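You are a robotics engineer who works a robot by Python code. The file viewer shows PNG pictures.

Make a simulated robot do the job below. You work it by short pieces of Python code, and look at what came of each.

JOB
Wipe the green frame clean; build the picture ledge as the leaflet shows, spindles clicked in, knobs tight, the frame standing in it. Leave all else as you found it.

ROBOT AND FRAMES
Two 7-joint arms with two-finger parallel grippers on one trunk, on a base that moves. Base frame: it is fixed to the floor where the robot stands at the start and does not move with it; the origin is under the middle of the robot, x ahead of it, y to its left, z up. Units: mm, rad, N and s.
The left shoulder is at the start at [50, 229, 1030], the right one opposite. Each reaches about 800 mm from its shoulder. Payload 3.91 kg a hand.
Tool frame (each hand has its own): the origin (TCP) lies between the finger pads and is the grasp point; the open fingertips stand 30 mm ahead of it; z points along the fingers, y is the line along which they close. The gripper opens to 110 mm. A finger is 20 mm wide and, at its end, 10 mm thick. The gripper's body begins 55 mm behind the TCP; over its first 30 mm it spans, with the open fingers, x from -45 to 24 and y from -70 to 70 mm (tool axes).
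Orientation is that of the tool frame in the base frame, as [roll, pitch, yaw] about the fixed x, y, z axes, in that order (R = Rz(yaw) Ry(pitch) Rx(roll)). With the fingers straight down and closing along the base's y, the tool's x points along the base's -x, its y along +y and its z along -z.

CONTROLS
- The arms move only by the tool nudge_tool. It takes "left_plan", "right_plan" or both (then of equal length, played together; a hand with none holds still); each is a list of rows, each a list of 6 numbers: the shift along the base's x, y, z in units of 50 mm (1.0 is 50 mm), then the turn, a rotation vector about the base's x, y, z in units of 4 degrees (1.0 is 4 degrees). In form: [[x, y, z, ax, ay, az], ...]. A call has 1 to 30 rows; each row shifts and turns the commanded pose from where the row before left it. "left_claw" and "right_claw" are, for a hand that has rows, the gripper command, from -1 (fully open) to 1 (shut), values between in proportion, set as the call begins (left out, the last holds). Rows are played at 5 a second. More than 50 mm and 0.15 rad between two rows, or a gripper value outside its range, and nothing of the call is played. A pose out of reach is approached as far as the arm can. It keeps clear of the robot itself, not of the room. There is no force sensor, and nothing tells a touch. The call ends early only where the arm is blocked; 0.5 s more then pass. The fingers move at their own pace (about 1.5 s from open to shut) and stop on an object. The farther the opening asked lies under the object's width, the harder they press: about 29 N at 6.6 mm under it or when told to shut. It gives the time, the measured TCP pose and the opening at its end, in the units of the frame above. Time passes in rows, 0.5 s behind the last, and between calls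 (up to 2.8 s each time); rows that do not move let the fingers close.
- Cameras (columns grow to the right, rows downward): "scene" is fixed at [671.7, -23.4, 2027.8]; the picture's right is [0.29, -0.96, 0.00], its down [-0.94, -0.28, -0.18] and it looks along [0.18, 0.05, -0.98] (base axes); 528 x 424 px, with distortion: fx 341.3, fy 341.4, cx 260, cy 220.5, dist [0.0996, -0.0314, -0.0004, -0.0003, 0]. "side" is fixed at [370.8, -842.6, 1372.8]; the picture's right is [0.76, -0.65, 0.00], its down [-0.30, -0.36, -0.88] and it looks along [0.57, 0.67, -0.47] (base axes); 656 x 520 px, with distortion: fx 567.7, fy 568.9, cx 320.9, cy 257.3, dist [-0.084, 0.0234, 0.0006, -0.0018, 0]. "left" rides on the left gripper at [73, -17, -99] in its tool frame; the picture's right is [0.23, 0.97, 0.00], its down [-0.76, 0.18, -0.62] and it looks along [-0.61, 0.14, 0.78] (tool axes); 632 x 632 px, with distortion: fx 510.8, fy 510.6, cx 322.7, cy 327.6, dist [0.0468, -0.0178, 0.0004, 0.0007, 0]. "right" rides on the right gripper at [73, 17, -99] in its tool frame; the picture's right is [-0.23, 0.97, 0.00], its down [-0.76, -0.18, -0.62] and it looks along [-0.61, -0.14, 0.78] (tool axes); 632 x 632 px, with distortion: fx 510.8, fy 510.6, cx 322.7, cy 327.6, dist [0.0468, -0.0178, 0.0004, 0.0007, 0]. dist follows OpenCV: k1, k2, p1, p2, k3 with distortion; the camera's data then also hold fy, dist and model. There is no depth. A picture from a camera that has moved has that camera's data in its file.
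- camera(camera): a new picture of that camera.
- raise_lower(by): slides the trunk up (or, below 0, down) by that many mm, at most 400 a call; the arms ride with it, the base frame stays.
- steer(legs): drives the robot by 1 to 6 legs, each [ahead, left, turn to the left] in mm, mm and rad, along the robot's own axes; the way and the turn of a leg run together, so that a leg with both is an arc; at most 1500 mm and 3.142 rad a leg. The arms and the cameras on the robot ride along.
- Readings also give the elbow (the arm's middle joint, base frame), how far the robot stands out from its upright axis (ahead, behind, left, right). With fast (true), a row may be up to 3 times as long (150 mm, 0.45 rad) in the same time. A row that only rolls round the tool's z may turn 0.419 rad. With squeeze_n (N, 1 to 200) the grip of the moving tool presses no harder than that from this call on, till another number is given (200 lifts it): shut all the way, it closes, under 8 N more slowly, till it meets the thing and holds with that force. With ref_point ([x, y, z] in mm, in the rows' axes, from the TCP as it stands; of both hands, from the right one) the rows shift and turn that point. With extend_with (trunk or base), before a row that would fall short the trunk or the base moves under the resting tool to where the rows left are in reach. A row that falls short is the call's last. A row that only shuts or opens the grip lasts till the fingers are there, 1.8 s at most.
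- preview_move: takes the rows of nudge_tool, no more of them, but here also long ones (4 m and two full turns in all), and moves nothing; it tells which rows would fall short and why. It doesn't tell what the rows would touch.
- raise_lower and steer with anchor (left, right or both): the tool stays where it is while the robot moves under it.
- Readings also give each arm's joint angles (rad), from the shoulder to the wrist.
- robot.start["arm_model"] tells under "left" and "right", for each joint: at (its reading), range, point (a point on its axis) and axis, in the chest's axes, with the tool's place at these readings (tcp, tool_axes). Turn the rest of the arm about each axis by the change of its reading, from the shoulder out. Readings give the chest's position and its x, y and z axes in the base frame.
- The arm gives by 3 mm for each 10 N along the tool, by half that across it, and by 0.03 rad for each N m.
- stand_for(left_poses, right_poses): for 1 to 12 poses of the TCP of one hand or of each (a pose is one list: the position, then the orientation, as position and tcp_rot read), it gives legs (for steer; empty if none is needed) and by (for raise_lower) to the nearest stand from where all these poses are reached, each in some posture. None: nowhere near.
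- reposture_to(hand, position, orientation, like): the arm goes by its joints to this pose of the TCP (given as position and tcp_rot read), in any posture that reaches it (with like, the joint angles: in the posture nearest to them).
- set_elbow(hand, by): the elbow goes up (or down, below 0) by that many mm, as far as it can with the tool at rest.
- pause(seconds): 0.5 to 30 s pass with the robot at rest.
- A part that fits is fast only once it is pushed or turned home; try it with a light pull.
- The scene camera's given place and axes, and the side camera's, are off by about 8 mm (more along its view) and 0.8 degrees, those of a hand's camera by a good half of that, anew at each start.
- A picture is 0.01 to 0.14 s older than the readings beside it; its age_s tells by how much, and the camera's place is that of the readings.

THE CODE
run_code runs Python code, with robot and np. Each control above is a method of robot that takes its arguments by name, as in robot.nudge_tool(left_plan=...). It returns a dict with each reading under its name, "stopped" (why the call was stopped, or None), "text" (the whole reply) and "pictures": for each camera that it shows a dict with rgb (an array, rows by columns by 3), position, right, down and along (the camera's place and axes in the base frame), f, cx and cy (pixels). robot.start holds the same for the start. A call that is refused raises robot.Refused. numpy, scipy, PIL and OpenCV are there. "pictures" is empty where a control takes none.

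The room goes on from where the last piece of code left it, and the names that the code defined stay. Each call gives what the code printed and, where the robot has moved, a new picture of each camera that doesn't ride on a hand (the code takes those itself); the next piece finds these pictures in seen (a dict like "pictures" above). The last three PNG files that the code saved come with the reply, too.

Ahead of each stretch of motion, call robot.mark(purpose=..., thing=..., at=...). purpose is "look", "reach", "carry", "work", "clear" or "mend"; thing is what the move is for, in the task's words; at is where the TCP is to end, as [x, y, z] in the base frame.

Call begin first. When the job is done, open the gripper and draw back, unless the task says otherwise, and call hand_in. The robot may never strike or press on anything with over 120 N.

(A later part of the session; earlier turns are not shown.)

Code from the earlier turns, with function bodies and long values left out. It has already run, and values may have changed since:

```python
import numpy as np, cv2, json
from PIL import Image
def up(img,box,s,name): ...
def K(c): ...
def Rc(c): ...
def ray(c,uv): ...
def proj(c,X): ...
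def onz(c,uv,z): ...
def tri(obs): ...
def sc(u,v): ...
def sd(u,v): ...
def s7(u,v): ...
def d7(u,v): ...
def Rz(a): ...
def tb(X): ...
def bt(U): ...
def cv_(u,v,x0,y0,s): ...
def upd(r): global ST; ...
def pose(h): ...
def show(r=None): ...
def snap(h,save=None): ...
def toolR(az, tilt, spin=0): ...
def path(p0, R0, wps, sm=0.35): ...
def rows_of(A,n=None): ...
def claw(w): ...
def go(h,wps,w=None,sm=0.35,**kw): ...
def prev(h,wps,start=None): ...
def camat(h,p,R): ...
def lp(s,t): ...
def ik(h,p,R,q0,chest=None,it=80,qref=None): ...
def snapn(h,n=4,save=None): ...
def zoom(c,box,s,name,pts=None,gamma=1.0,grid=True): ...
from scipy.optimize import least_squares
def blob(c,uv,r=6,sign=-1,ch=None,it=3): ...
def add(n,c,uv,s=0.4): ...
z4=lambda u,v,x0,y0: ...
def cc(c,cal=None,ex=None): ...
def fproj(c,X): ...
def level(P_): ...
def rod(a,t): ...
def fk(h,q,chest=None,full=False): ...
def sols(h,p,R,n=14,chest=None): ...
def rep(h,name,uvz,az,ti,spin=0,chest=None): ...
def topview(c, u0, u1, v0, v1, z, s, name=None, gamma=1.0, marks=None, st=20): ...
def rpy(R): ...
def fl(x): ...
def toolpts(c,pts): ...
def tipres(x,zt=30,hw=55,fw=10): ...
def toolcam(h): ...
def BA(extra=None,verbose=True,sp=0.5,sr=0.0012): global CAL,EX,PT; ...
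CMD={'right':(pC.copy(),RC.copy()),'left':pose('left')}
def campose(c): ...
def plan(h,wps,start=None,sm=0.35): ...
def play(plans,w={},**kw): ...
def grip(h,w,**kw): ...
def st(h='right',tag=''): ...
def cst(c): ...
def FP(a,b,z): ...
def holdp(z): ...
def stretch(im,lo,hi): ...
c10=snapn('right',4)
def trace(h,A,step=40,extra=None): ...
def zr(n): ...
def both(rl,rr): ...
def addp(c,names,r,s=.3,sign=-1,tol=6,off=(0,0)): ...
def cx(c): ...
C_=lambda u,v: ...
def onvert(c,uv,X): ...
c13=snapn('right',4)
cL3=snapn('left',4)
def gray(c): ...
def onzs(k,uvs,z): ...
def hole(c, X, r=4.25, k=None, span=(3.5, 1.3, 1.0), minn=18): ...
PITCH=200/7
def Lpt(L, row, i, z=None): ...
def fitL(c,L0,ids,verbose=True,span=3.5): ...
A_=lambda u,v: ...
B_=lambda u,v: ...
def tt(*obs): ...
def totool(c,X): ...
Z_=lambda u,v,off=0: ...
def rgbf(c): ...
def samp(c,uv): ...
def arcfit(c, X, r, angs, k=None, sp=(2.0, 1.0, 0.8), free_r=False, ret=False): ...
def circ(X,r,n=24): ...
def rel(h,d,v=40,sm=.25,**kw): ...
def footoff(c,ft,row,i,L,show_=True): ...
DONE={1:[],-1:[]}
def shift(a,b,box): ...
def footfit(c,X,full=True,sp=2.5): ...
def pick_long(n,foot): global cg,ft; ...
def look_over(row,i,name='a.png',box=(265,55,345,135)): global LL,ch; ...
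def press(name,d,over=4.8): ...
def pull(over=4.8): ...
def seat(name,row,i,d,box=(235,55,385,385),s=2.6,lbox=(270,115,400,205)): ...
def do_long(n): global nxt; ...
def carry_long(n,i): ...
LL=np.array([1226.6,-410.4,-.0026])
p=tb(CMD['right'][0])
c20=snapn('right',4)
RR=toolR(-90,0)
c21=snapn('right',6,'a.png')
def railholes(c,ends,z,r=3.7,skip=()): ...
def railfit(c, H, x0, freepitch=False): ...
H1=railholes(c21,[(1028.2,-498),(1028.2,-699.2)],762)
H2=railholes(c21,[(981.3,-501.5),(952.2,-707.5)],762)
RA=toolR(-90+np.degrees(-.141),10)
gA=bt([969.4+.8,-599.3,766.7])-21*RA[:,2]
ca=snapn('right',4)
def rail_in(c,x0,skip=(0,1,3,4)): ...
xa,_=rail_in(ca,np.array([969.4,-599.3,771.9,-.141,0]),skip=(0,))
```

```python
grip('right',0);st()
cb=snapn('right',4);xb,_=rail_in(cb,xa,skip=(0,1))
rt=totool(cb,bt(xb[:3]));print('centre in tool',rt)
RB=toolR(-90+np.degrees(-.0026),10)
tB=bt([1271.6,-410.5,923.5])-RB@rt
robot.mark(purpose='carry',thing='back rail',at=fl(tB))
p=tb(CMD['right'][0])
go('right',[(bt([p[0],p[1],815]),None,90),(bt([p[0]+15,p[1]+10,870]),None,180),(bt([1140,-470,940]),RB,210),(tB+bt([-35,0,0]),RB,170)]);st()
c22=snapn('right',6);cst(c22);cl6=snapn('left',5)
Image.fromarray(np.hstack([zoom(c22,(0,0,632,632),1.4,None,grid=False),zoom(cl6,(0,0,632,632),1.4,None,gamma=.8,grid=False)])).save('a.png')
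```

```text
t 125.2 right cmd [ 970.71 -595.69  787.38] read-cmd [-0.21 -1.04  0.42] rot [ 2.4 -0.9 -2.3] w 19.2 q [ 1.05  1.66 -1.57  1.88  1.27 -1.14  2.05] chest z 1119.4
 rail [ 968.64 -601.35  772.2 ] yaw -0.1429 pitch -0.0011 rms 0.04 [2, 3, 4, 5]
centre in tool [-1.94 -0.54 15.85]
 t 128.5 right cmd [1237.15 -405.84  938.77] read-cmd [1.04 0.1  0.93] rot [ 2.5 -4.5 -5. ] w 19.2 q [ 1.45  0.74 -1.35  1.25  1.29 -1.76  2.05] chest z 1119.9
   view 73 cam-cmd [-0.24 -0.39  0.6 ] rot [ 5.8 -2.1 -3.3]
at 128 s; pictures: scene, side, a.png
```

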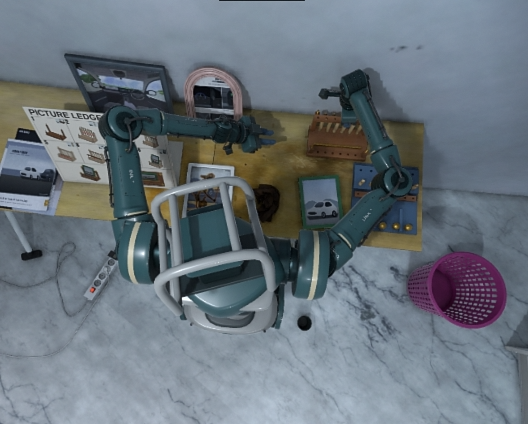

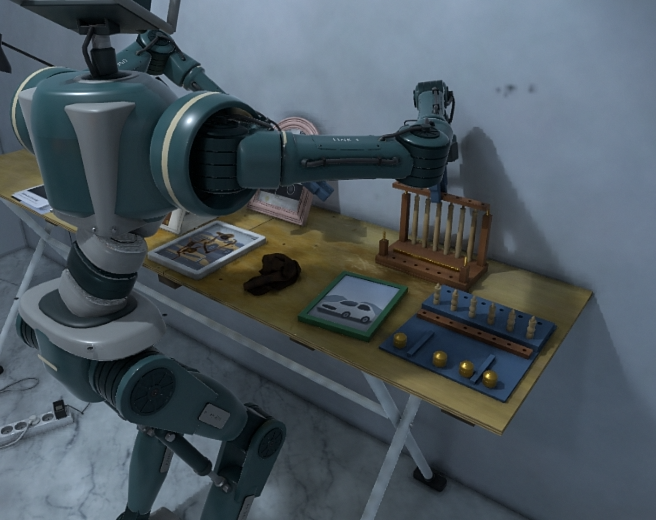

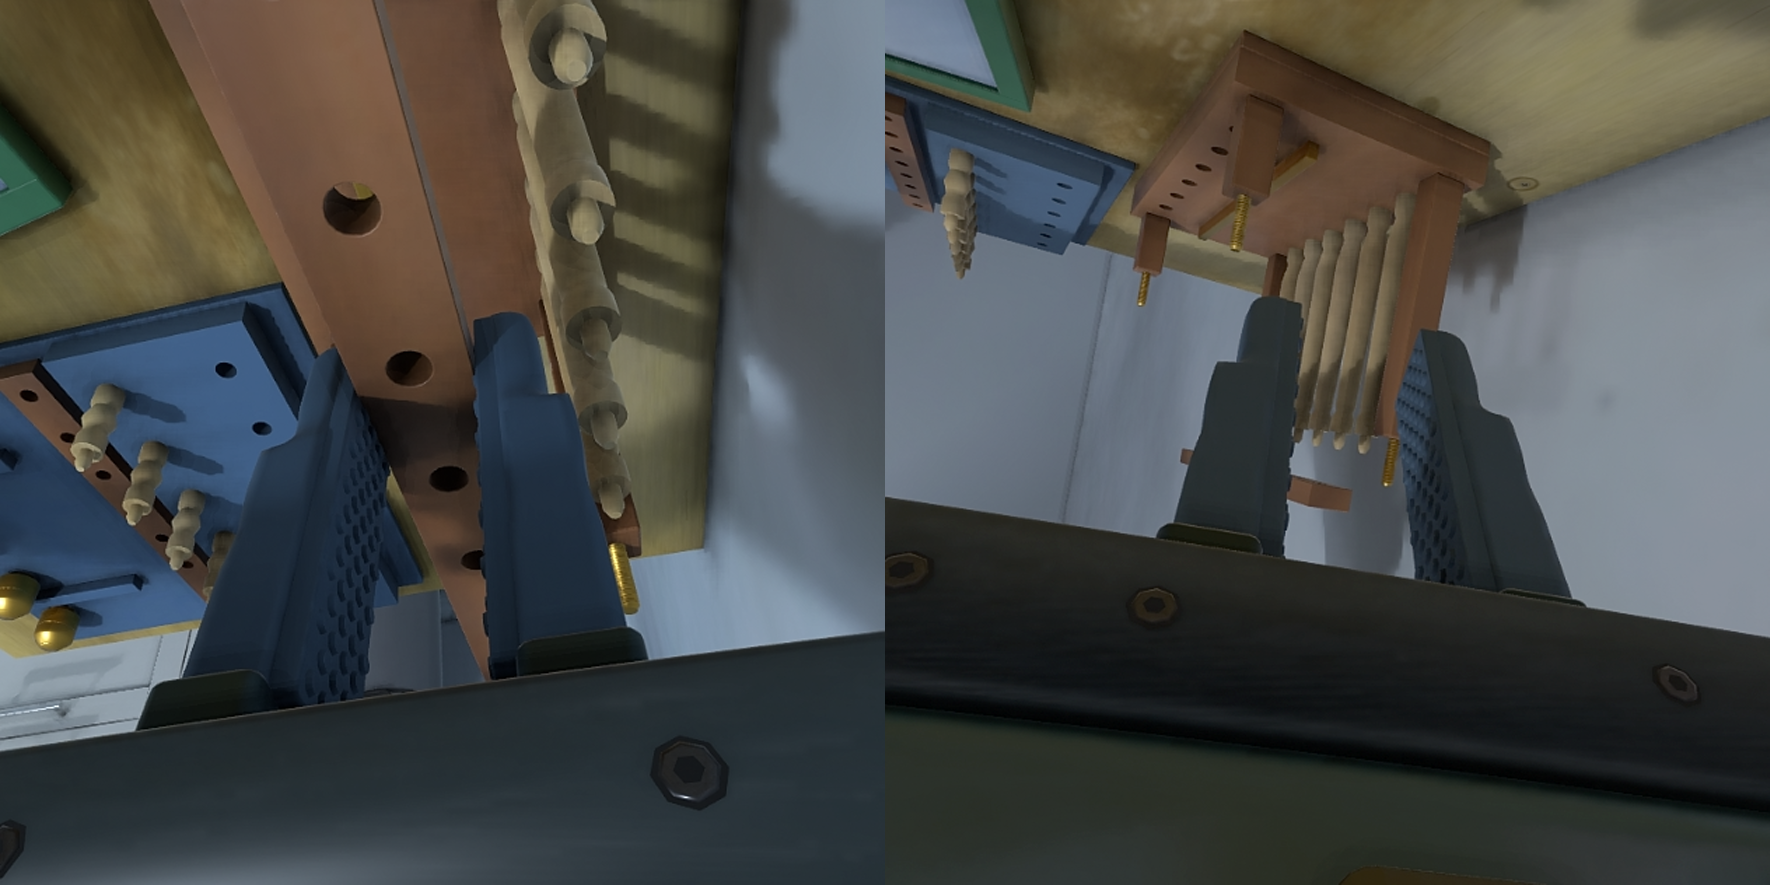

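```python
def Lp(L,i,z): return Lpt(L,1,i,z)
pr=np.array([Lp(LL,i,897.6) for i in range(1,6)]+[Lp(LL,6,909.2)]+[Lp(LL,i,887.9) for i in range(1,6)])
pp=fproj(cc(c22),pr);print(pp)
a=zoom(c22,(370,0,460,200),7,None,pp,.8);b=zoom(c22,(390,200,480,400),7,None,pp,.8);c_=zoom(c22,(410,380,470,450),7,None,pp,.8)
c_=np.vstack([c_,np.zeros((1400-c_.shape[0],c_.shape[1],3),np.uint8)])
Image.fromarray(np.hstack([a,b,c_])).save('a.png')
p,R=campose(c22);x0=np.r_[tb(p+R@rt),-.005,0]
xr,Hr=rail_in(c22,x0,skip=(0,1,5,6,7))
zoom(cl6,(270,290,390,380),12,'b.png',gamma=.7)
```

```text
[[416.79  43.78]
 [426.56 164.9 ]
 [433.81 251.22]
 [439.46 316.17]
 [444.01 367.01]
 [453.87 432.68]
 [409.75  27.29]
 [420.14 145.42]
 [427.9  230.89]
 [433.99 295.87]
 [438.92 347.15]]
 rail [1236.37 -410.76  924.1 ] yaw -0.0053 pitch 0.0008 rms 0.04 [2, 3, 4]
at 128 s; pictures: a.png, b.png
```

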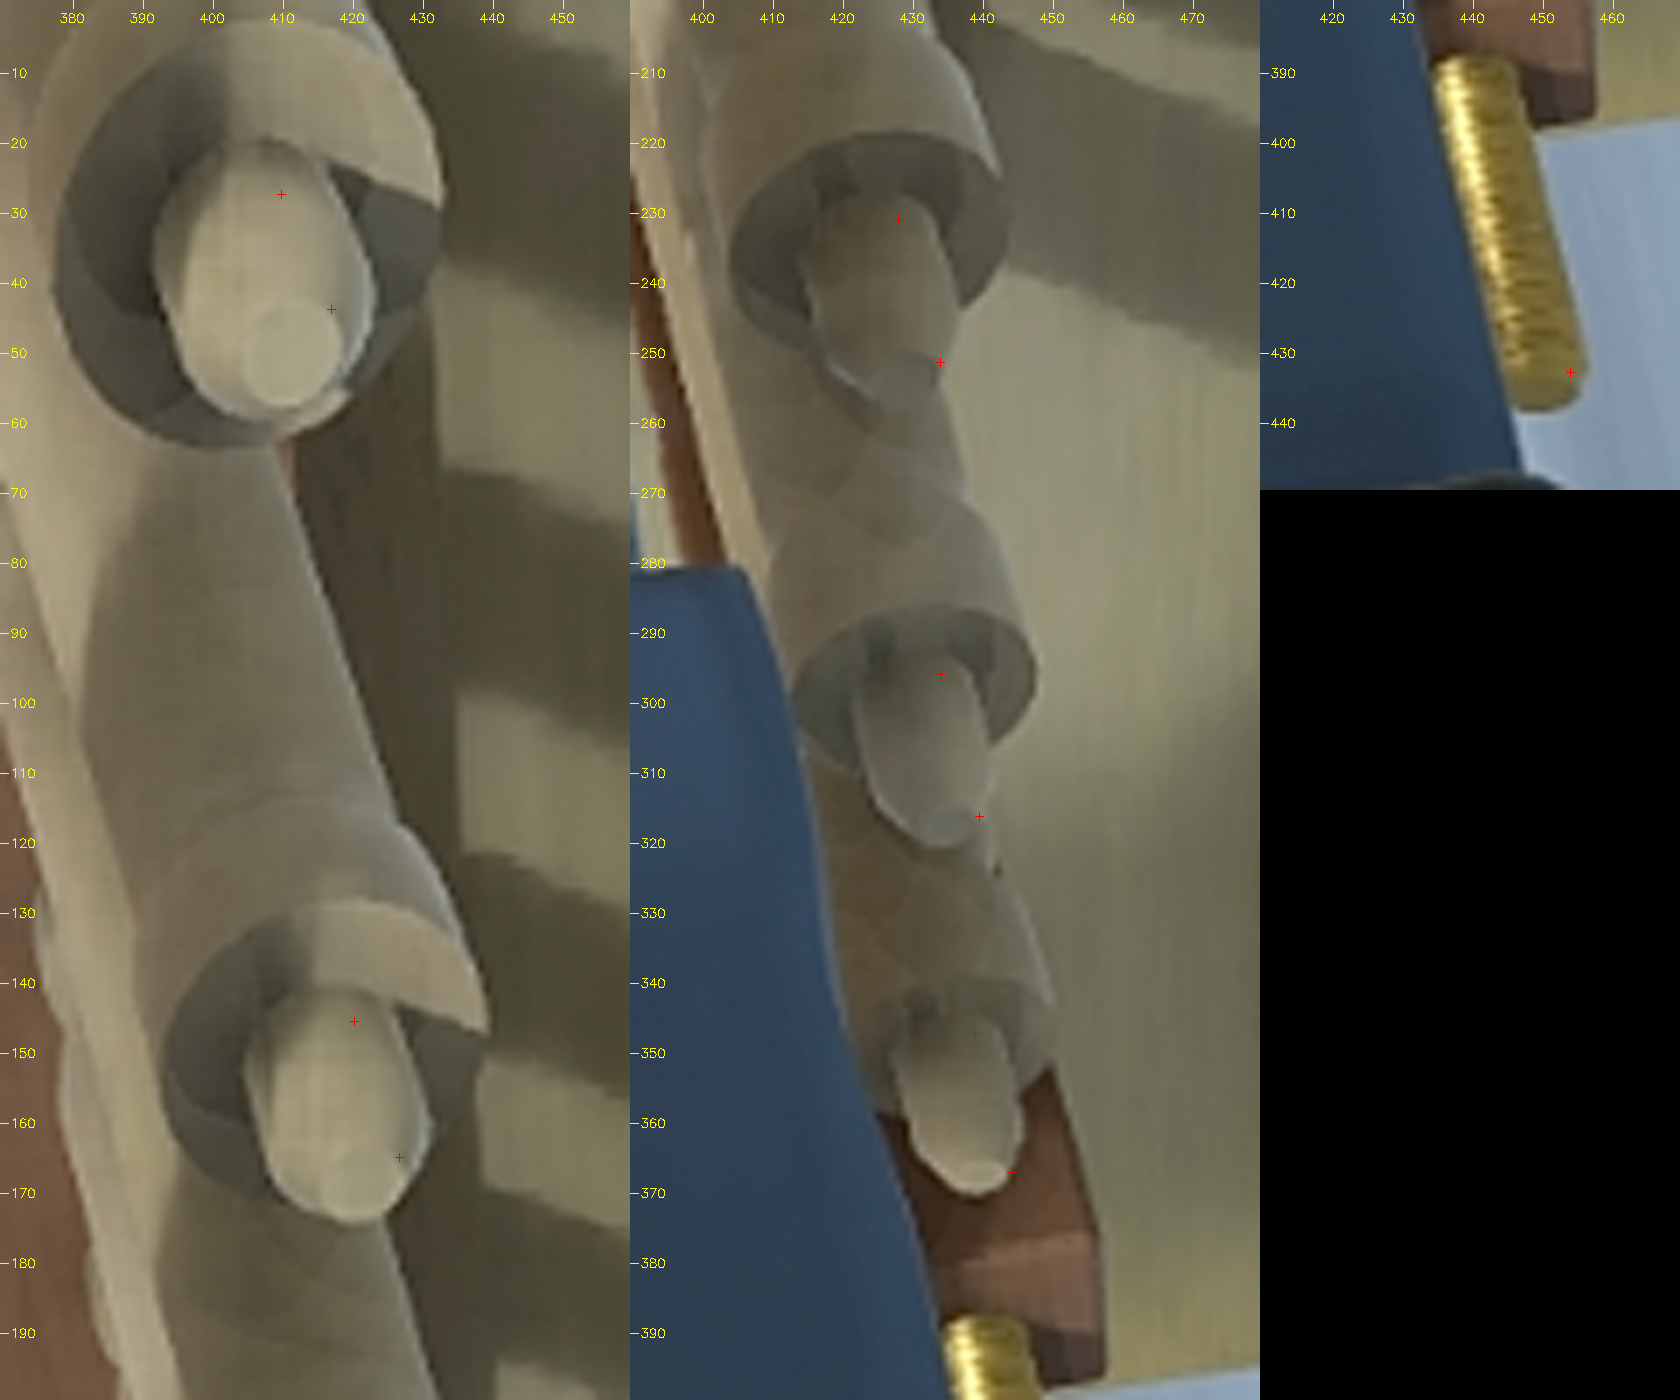

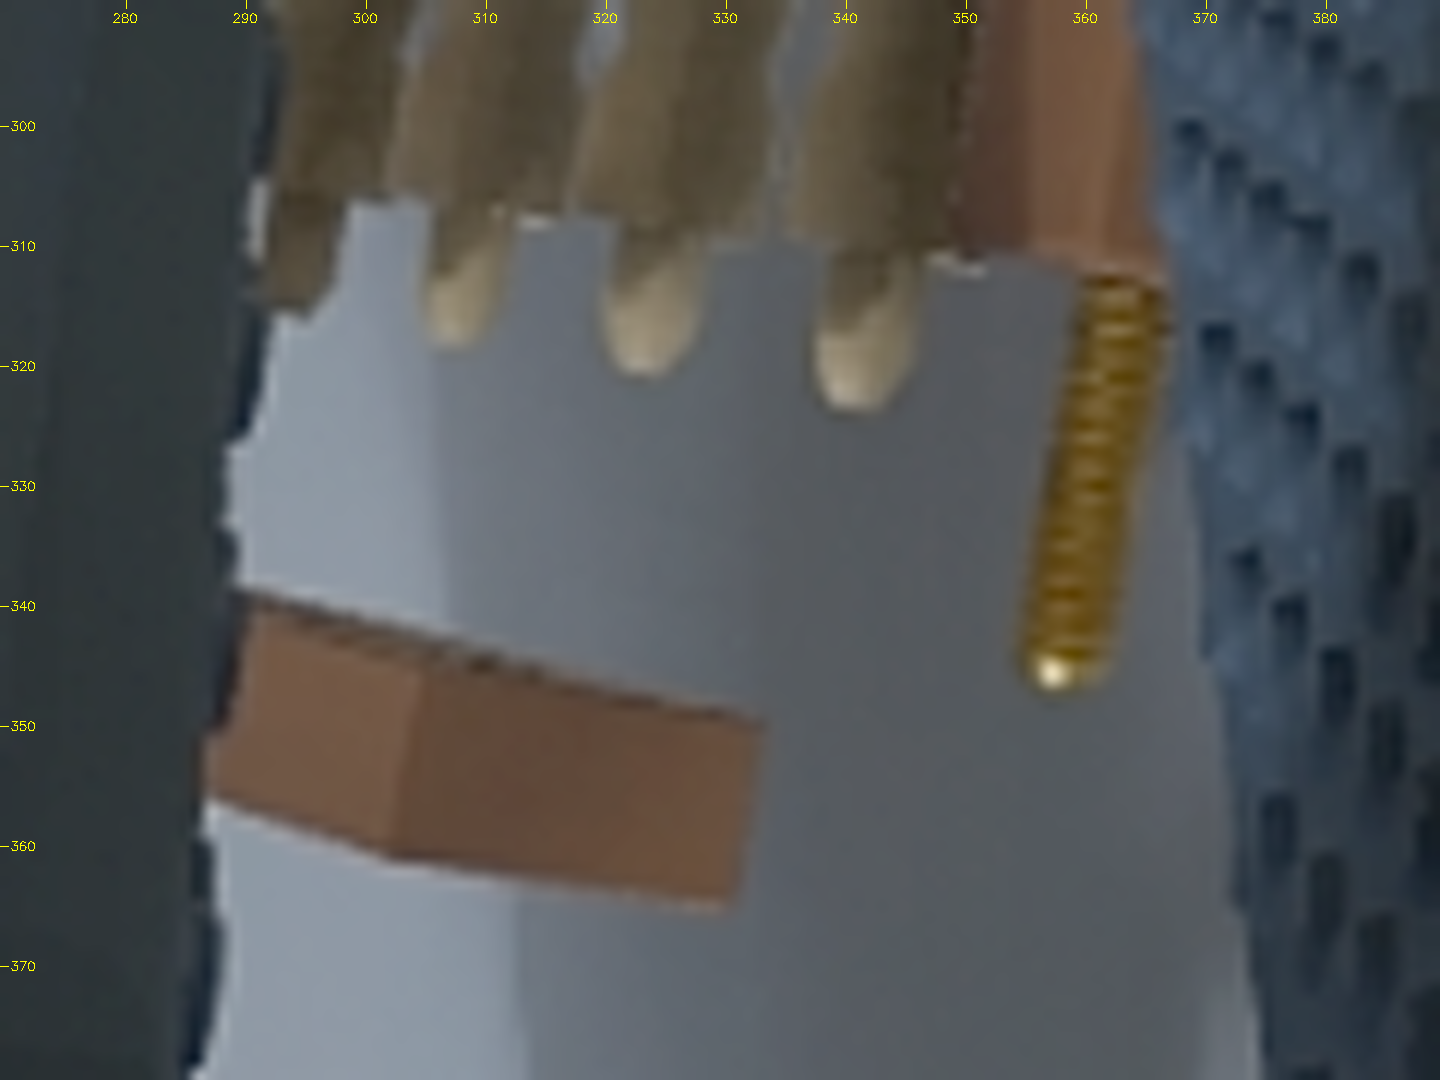

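```python
def rowfit(c,obs,x0,wp=30):
    # obs: (i, dz above shoulder, uv); x=(u,v,z_shoulder,yaw,pitch)
    def pts(x): return bt(np.array([x[:3]+(2.5-i)*PITCH*np.array([-np.sin(x[3]),np.cos(x[3]),x[4]])+[0,0,dz] for i,dz,_ in obs]))
    uv=np.array([o[2] for o in obs])
    s=least_squares(lambda x:np.r_[(fproj(cc(c),pts(x))-uv).ravel(),x[4]*wp],x0,x_scale=[1,1,1,.01,.01],loss='soft_l1',f_scale=.5)
    return s.x,s.fun[:-1].reshape(-1,2)
ob=[]
for i in range(1,5):
    X0=onz(cc(c22),[(405,33),(416,150.3),(423.6,235),(430.3,298.5)][i-1],887.9)
    f=arcfit(c22,X0,6.0,np.linspace(-110,110,45),sp=(.7,.6,.5),free_r=True);print(i,tb(f[0]),f[1:3]);ob.append((i,0,fproj(cc(c22),f[0])[0]))
ob+=[(1,9.6,(412.2,50.3)),(2,9.6,(421.5,168.5)),(3,9.6,(428.8,254)),(4,9.6,(435.5,318)),(5,9.6,(439.2,367.8)),(6,21.6,(449.8,435))]
xw,res=rowfit(c22,ob,np.array([1271,-411,888,0,0.]));print(xw[:3],'yaw %.4f pitch %.4f'%(xw[3],xw[4]),res.round(1).tolist())
print('needed',xw[:3]-xr[:3],'yaw %.4f'%(xw[3]-xr[3]))
kl=cc(cl6);stud=onvert(kl,cv_(1062,690,270,290,12),Lp(LL,-1,909));print('left cam stud',tb(stud))
for uv in[(425,675),(765,720),(385,858),(738,908)]:
    o,d=ray(kl,cv_(*uv,270,290,12));o=tb(o);d=tb(d);print(o+d*((-298.8-o[1])/d[1]))
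o,d=ray(kl,cv_(1062,690,270,290,12));o=tb(o);d=tb(d);print('stud',o+d*((-310.8-o[1])/d[1]))
```

```text
1 [1270.52 -368.8   887.9 ] (np.float64(6.187587050674099), 0.03511726967153983)
2 [1270.36 -397.47  887.9 ] (np.float64(6.22965831295205), 0.02748412754364349)
3 [1270.11 -425.96  887.9 ] (np.float64(6.13728572762661), 0.03763018847835564)
4 [1270.   -454.42  887.9 ] (np.float64(6.122204615700913), 0.08736546744628626)
[1270.35 -411.95  887.16] yaw -0.0073 pitch -0.0029 [[0.2, -0.2], [-0.0, -0.9], [0.1, -0.8], [-0.1, -0.5], [-0.5, 0.3], [0.2, 0.7], [0.3, 0.1], [-0.5, 0.3], [0.4, 0.9], [-0.2, -0.2]]
needed [ 33.98  -1.2  -36.94] yaw -0.0020
left cam stud [1271.07 -310.98  911.96]
[1228.36 -298.8   916.  ]
[1247.26 -298.8   915.54]
[1228.   -298.8   925.14]
[1247.65 -298.8   925.08]
stud [1270.96 -310.8   911.96]
at 128 s; pictures: none, as the robot has not moved
```

```python
p0,R0=CMD['right']
go('right',[(p0+bt([33.7,-1.2,.8]),Rz(-.002)@R0,70),(p0+bt([33.7,-1.2,-1.5]),None,10)],sm=.25);st()
c23=snapn('right',6);cst(c23);cl7=snapn('left',6)
zoom(cl7,(300,290,400,380),10,'b.png',gamma=.7)
Image.fromarray(zoom(c23,(0,0,632,632),1.8,None,fproj(cc(c23),np.array([Lpt(LL,-1,i) for i in range(6)])),grid=False)).save('a.png')
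p,R=campose(c23);xr2,_=rail_in(c23,np.r_[tb(p+R@rt),-.007,0],skip=(0,1,5,6,7))
LLn,_=fitL(c23,LL,[(-1,i) for i in range(6)])
```

```text
t 129.7 right cmd [1270.85 -407.04  937.27] read-cmd [ 0.3   0.69 -1.27] rot [-4.5 -1.5 -0.5] w 19.2 q [ 1.48  0.62 -1.35  1.02  1.25 -1.73  1.94] chest z 1119.9
   view 75 cam-cmd [-0.16  0.53 -0.35] rot [-1.8  2.3 -1.7]
 rail [1270.12 -411.04  921.81] yaw -0.0052 pitch -0.0051 rms 0.06 [2, 3, 4]
 L [1224.66 -410.  ] yaw -0.0047 [(-1, 2, [0.01, -0.05], np.float64(4.2)), (-1, 3, [-0.01, -0.02], np.float64(4.21)), (-1, 4, [-0.0, 0.01], np.float64(4.15)), (-1, 5, [0.0, 0.07], np.float64(4.15))]
at 130 s; pictures: scene, side, b.png, a.png
```

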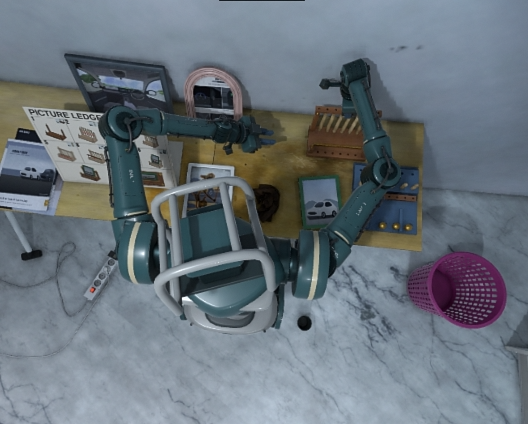

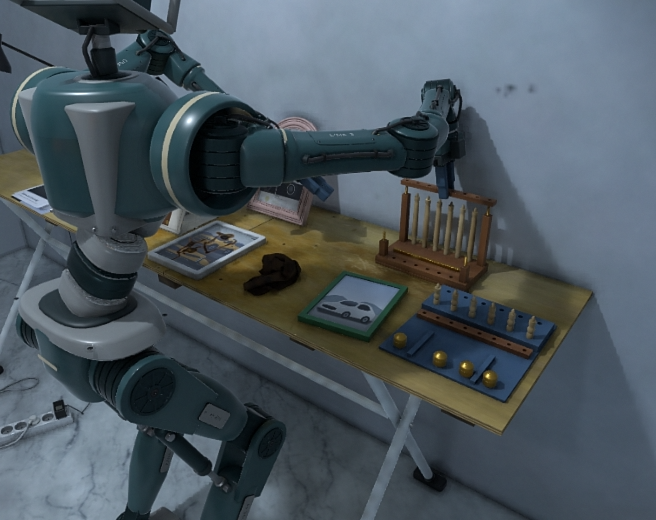

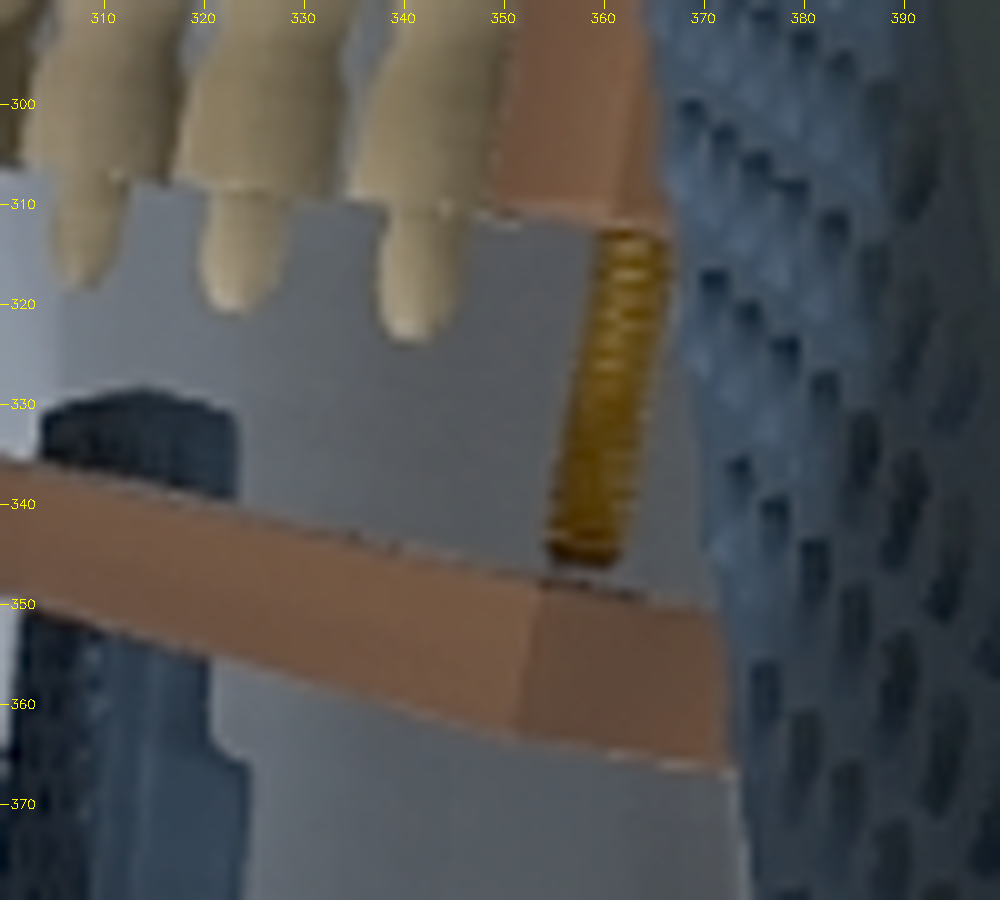

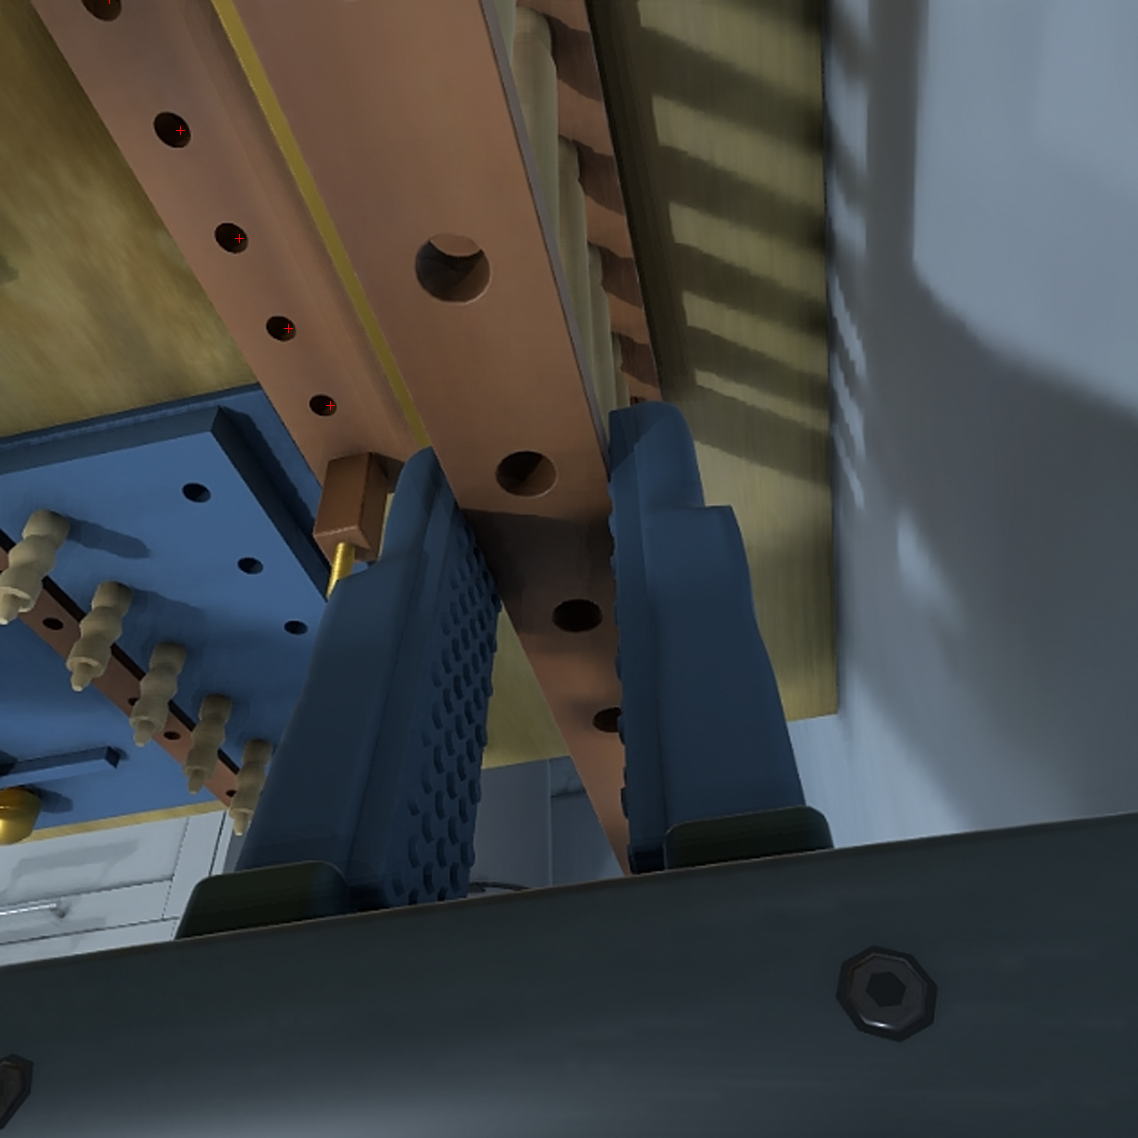

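```python
p0,R0=CMD['right']
robot.mark(purpose='work',thing='back rail (onto studs and spindles)',at=fl(p0+bt([-.7,0,-27])))
go('right',[(p0+bt([-.7,-.1,-.3]),None,4),(p0+bt([-.7,-.1,-9]),None,14)],sm=.2);st()
c24=snapn('right',4);cst(c24);cl8=snapn('left',4);D4=snapn('side',6)
p,R=campose(c24);xr3,_=rail_in(c24,np.r_[tb(p+R@rt),-.007,0],skip=(0,1,5,6,7))
Image.fromarray(np.hstack([zoom(cl8,(300,290,400,380),8,None,gamma=.7),zoom(D4,(390,160,510,250),8,None,gamma=.7)])).save('a.png')
```

```text
t 131.1 right cmd [1270.15 -407.14  928.27] read-cmd [ 1.31 -0.19 -0.67] rot [-3.5 -2.5 -2.3] w 19.2 q [ 1.46  0.62 -1.35  1.02  1.25 -1.71  1.94] chest z 1119.9
   view 77 cam-cmd [ 0.17 -0.1  -1.15] rot [-1.8  1.7 -2.3]
 rail [1269.77 -411.76  912.03] yaw -0.0058 pitch -0.0048 rms 0.06 [2, 3, 4]
at 131 s; pictures: scene, side, a.png
```

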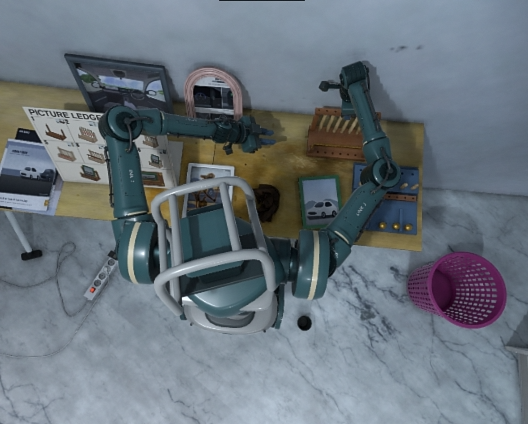

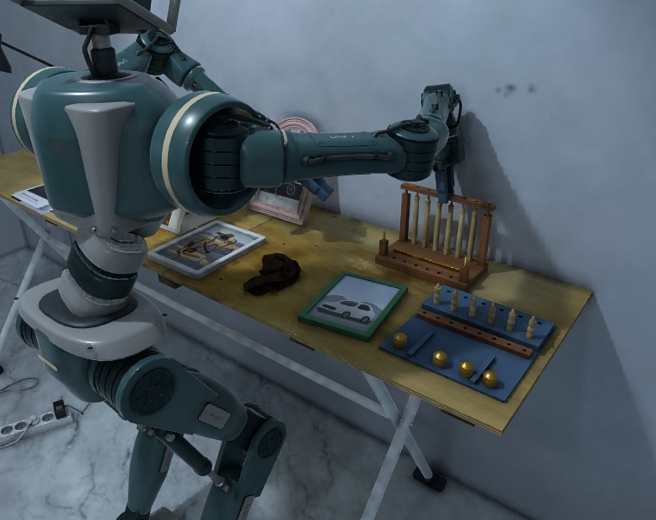

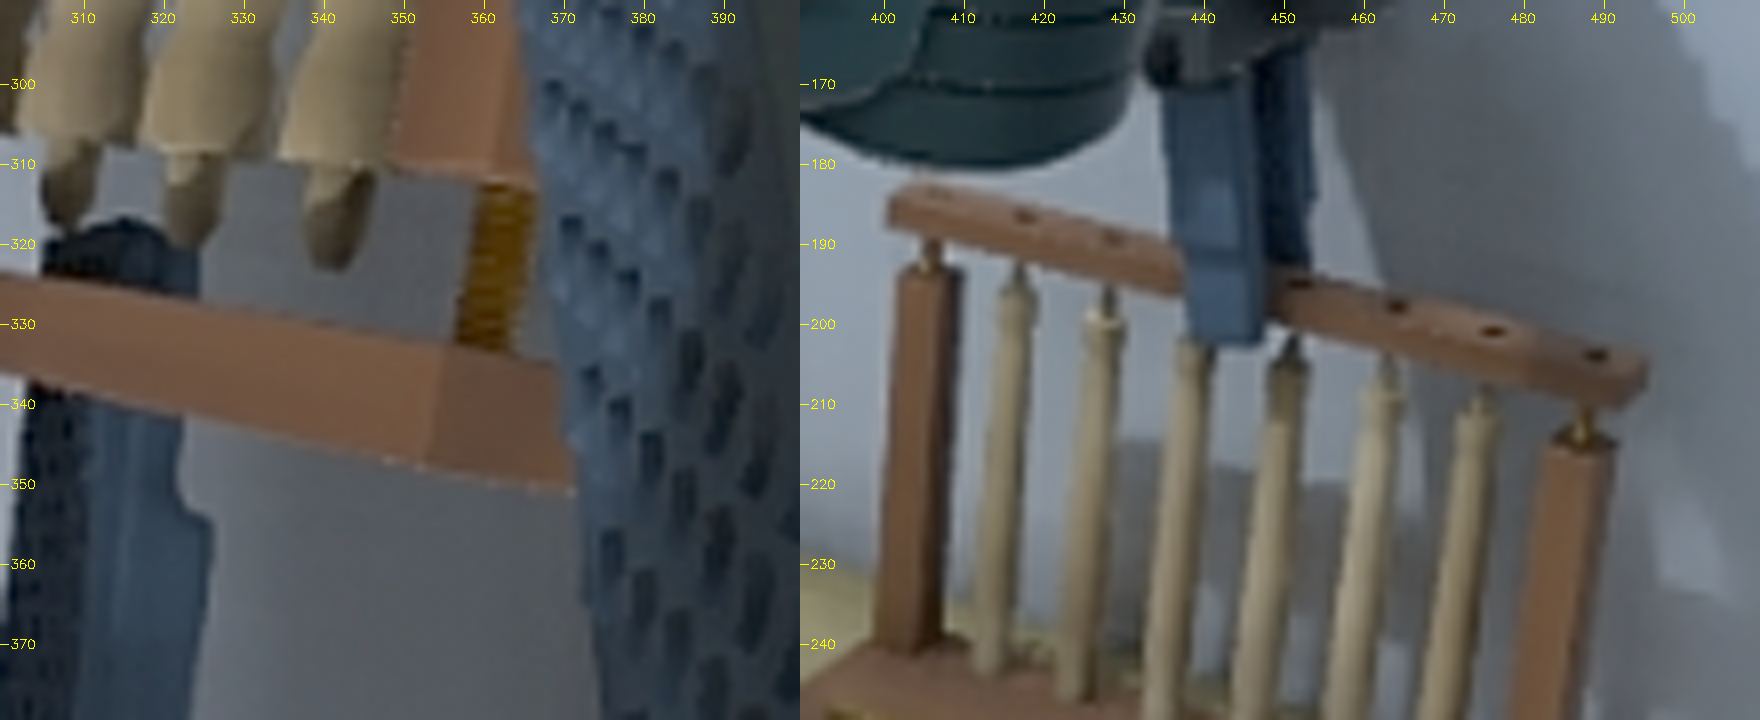

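```python
rel('right',[0,0,-17.5],18,sm=.2);st()
c25=snapn('right',4);cst(c25);cl9=snapn('left',4);D4=snapn('side',6)
p,R=campose(c25);xr3,_=rail_in(c25,np.r_[tb(p+R@rt),-.007,0],skip=(0,1,5,6,7))
Image.fromarray(np.hstack([zoom(cl9,(300,280,400,370),8,None,gamma=.7),zoom(D4,(390,160,510,250),8,None,gamma=.7)])).save('a.png')
Image.fromarray(c25['rgb']).save('b.png')
```

```text
t 132.4 right cmd [1270.15 -407.14  910.77] read-cmd [ 0.43 -0.01  3.73] rot [-0.5 -3.5 -0.2] w 19.2 q [ 1.44  0.62 -1.38  1.02  1.26 -1.67  1.94] chest z 1121.1
   view 80 cam-cmd [-0.78  1.32  3.53] rot [ 0.1 -0.7 -1. ]
 rail [1268.8  -410.58  898.91] yaw -0.0037 pitch -0.0049 rms 0.07 [2, 3, 4]
at 132 s; pictures: scene, side, a.png, b.png
```

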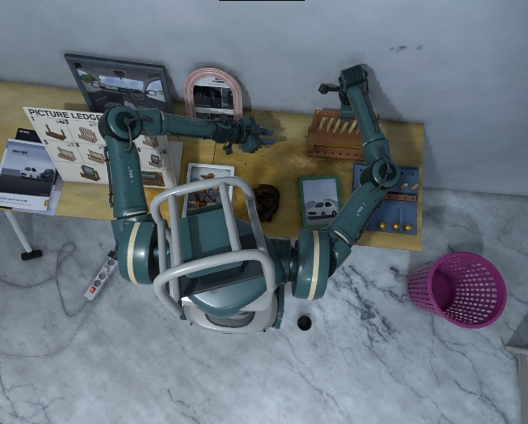

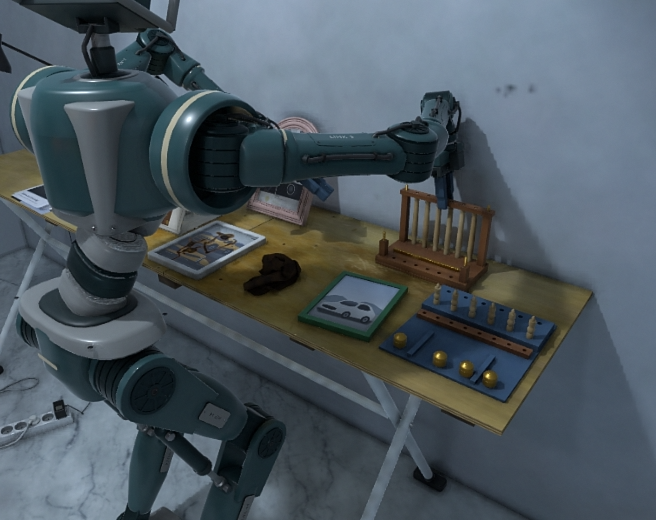

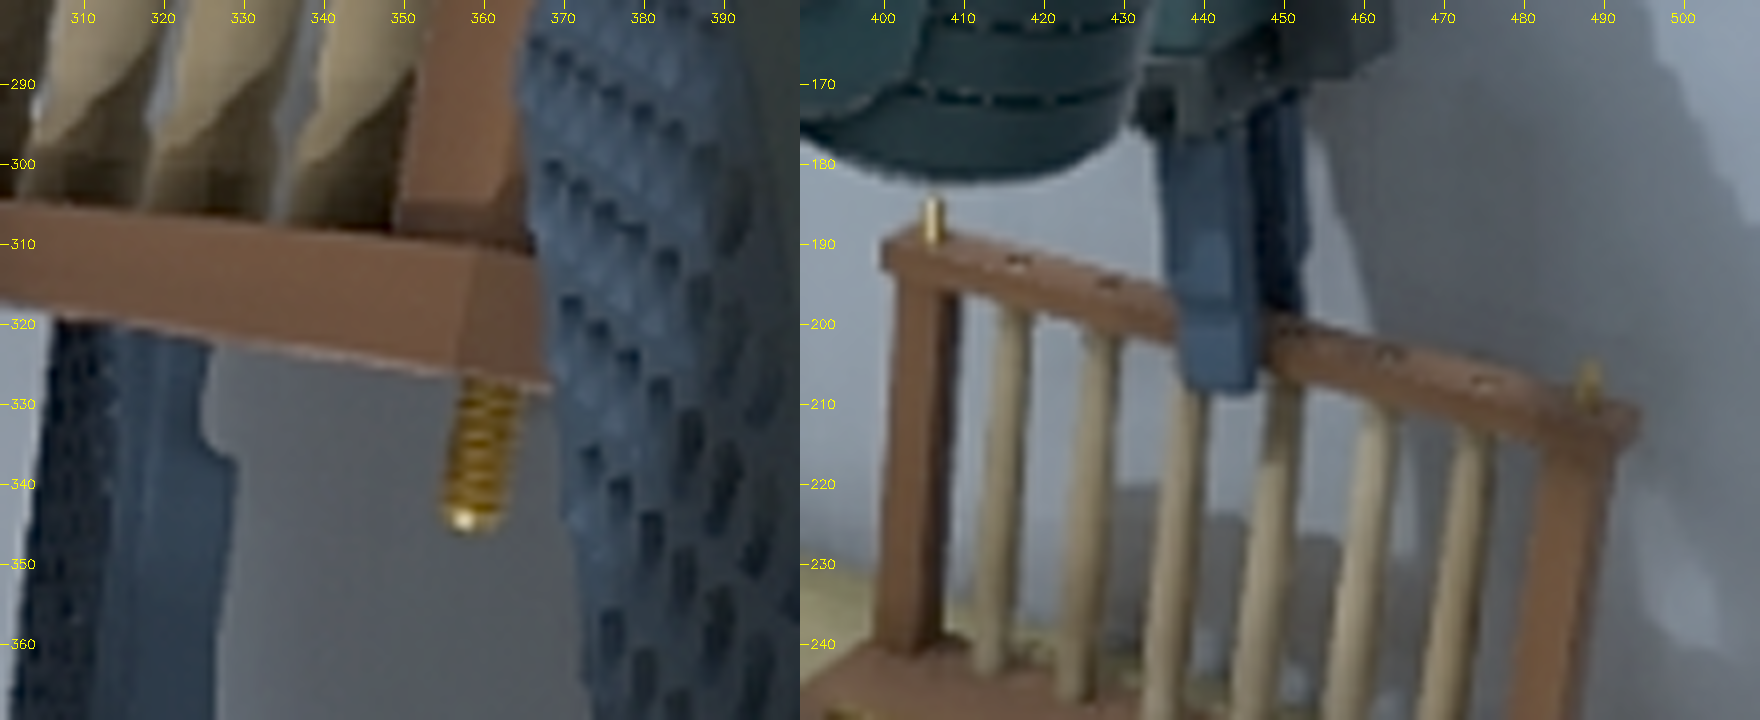

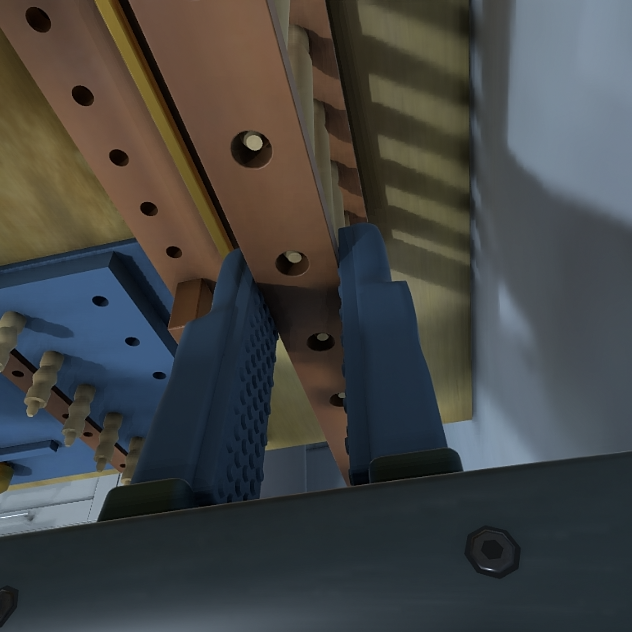

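```python
# body outline in the side picture, hand pose known (picture D3 was taken with c10)
p,R=campose(c10)
box=np.array([[x,y,z] for x in(24,-24) for y in(-60,60) for z in(-55,-85)],float)
ex=np.array([[-45,0,-70],[73,17,-99],[100,17,-110],[10,15,30],[10,-15,30]])
D5=snapn('side',8);p5,R5=campose(c25)
a=zoom(D5,(380,70,500,220),7,None,fproj(cc(D5),p5+np.r_[box,ex]@R5.T),.55)
p3,R3=campose(c13)
b=zoom(cL3,(90,200,330,400),5.25,None,fproj(cc(cL3),p3+np.r_[box,ex]@R3.T),.5)
Image.fromarray(np.hstack([a,b[:,:1100]])).save('a.png')
for uv in[(469,20),(470,200),(471,400)]: print('table edge',tb(onz(cc(c25),uv,748.3)))
zoom(c25,(420,300,520,440),7,'b.png',gamma=.7)
zoom(ca,(30,240,310,520),4.5,'c.png',gamma=.8)
```

```text
table edge [1341.9  -412.34  748.3 ]
table edge [1341.43 -503.37  748.3 ]
table edge [1338.98 -707.83  748.3 ]
at 132 s; pictures: a.png, b.png, c.png
```

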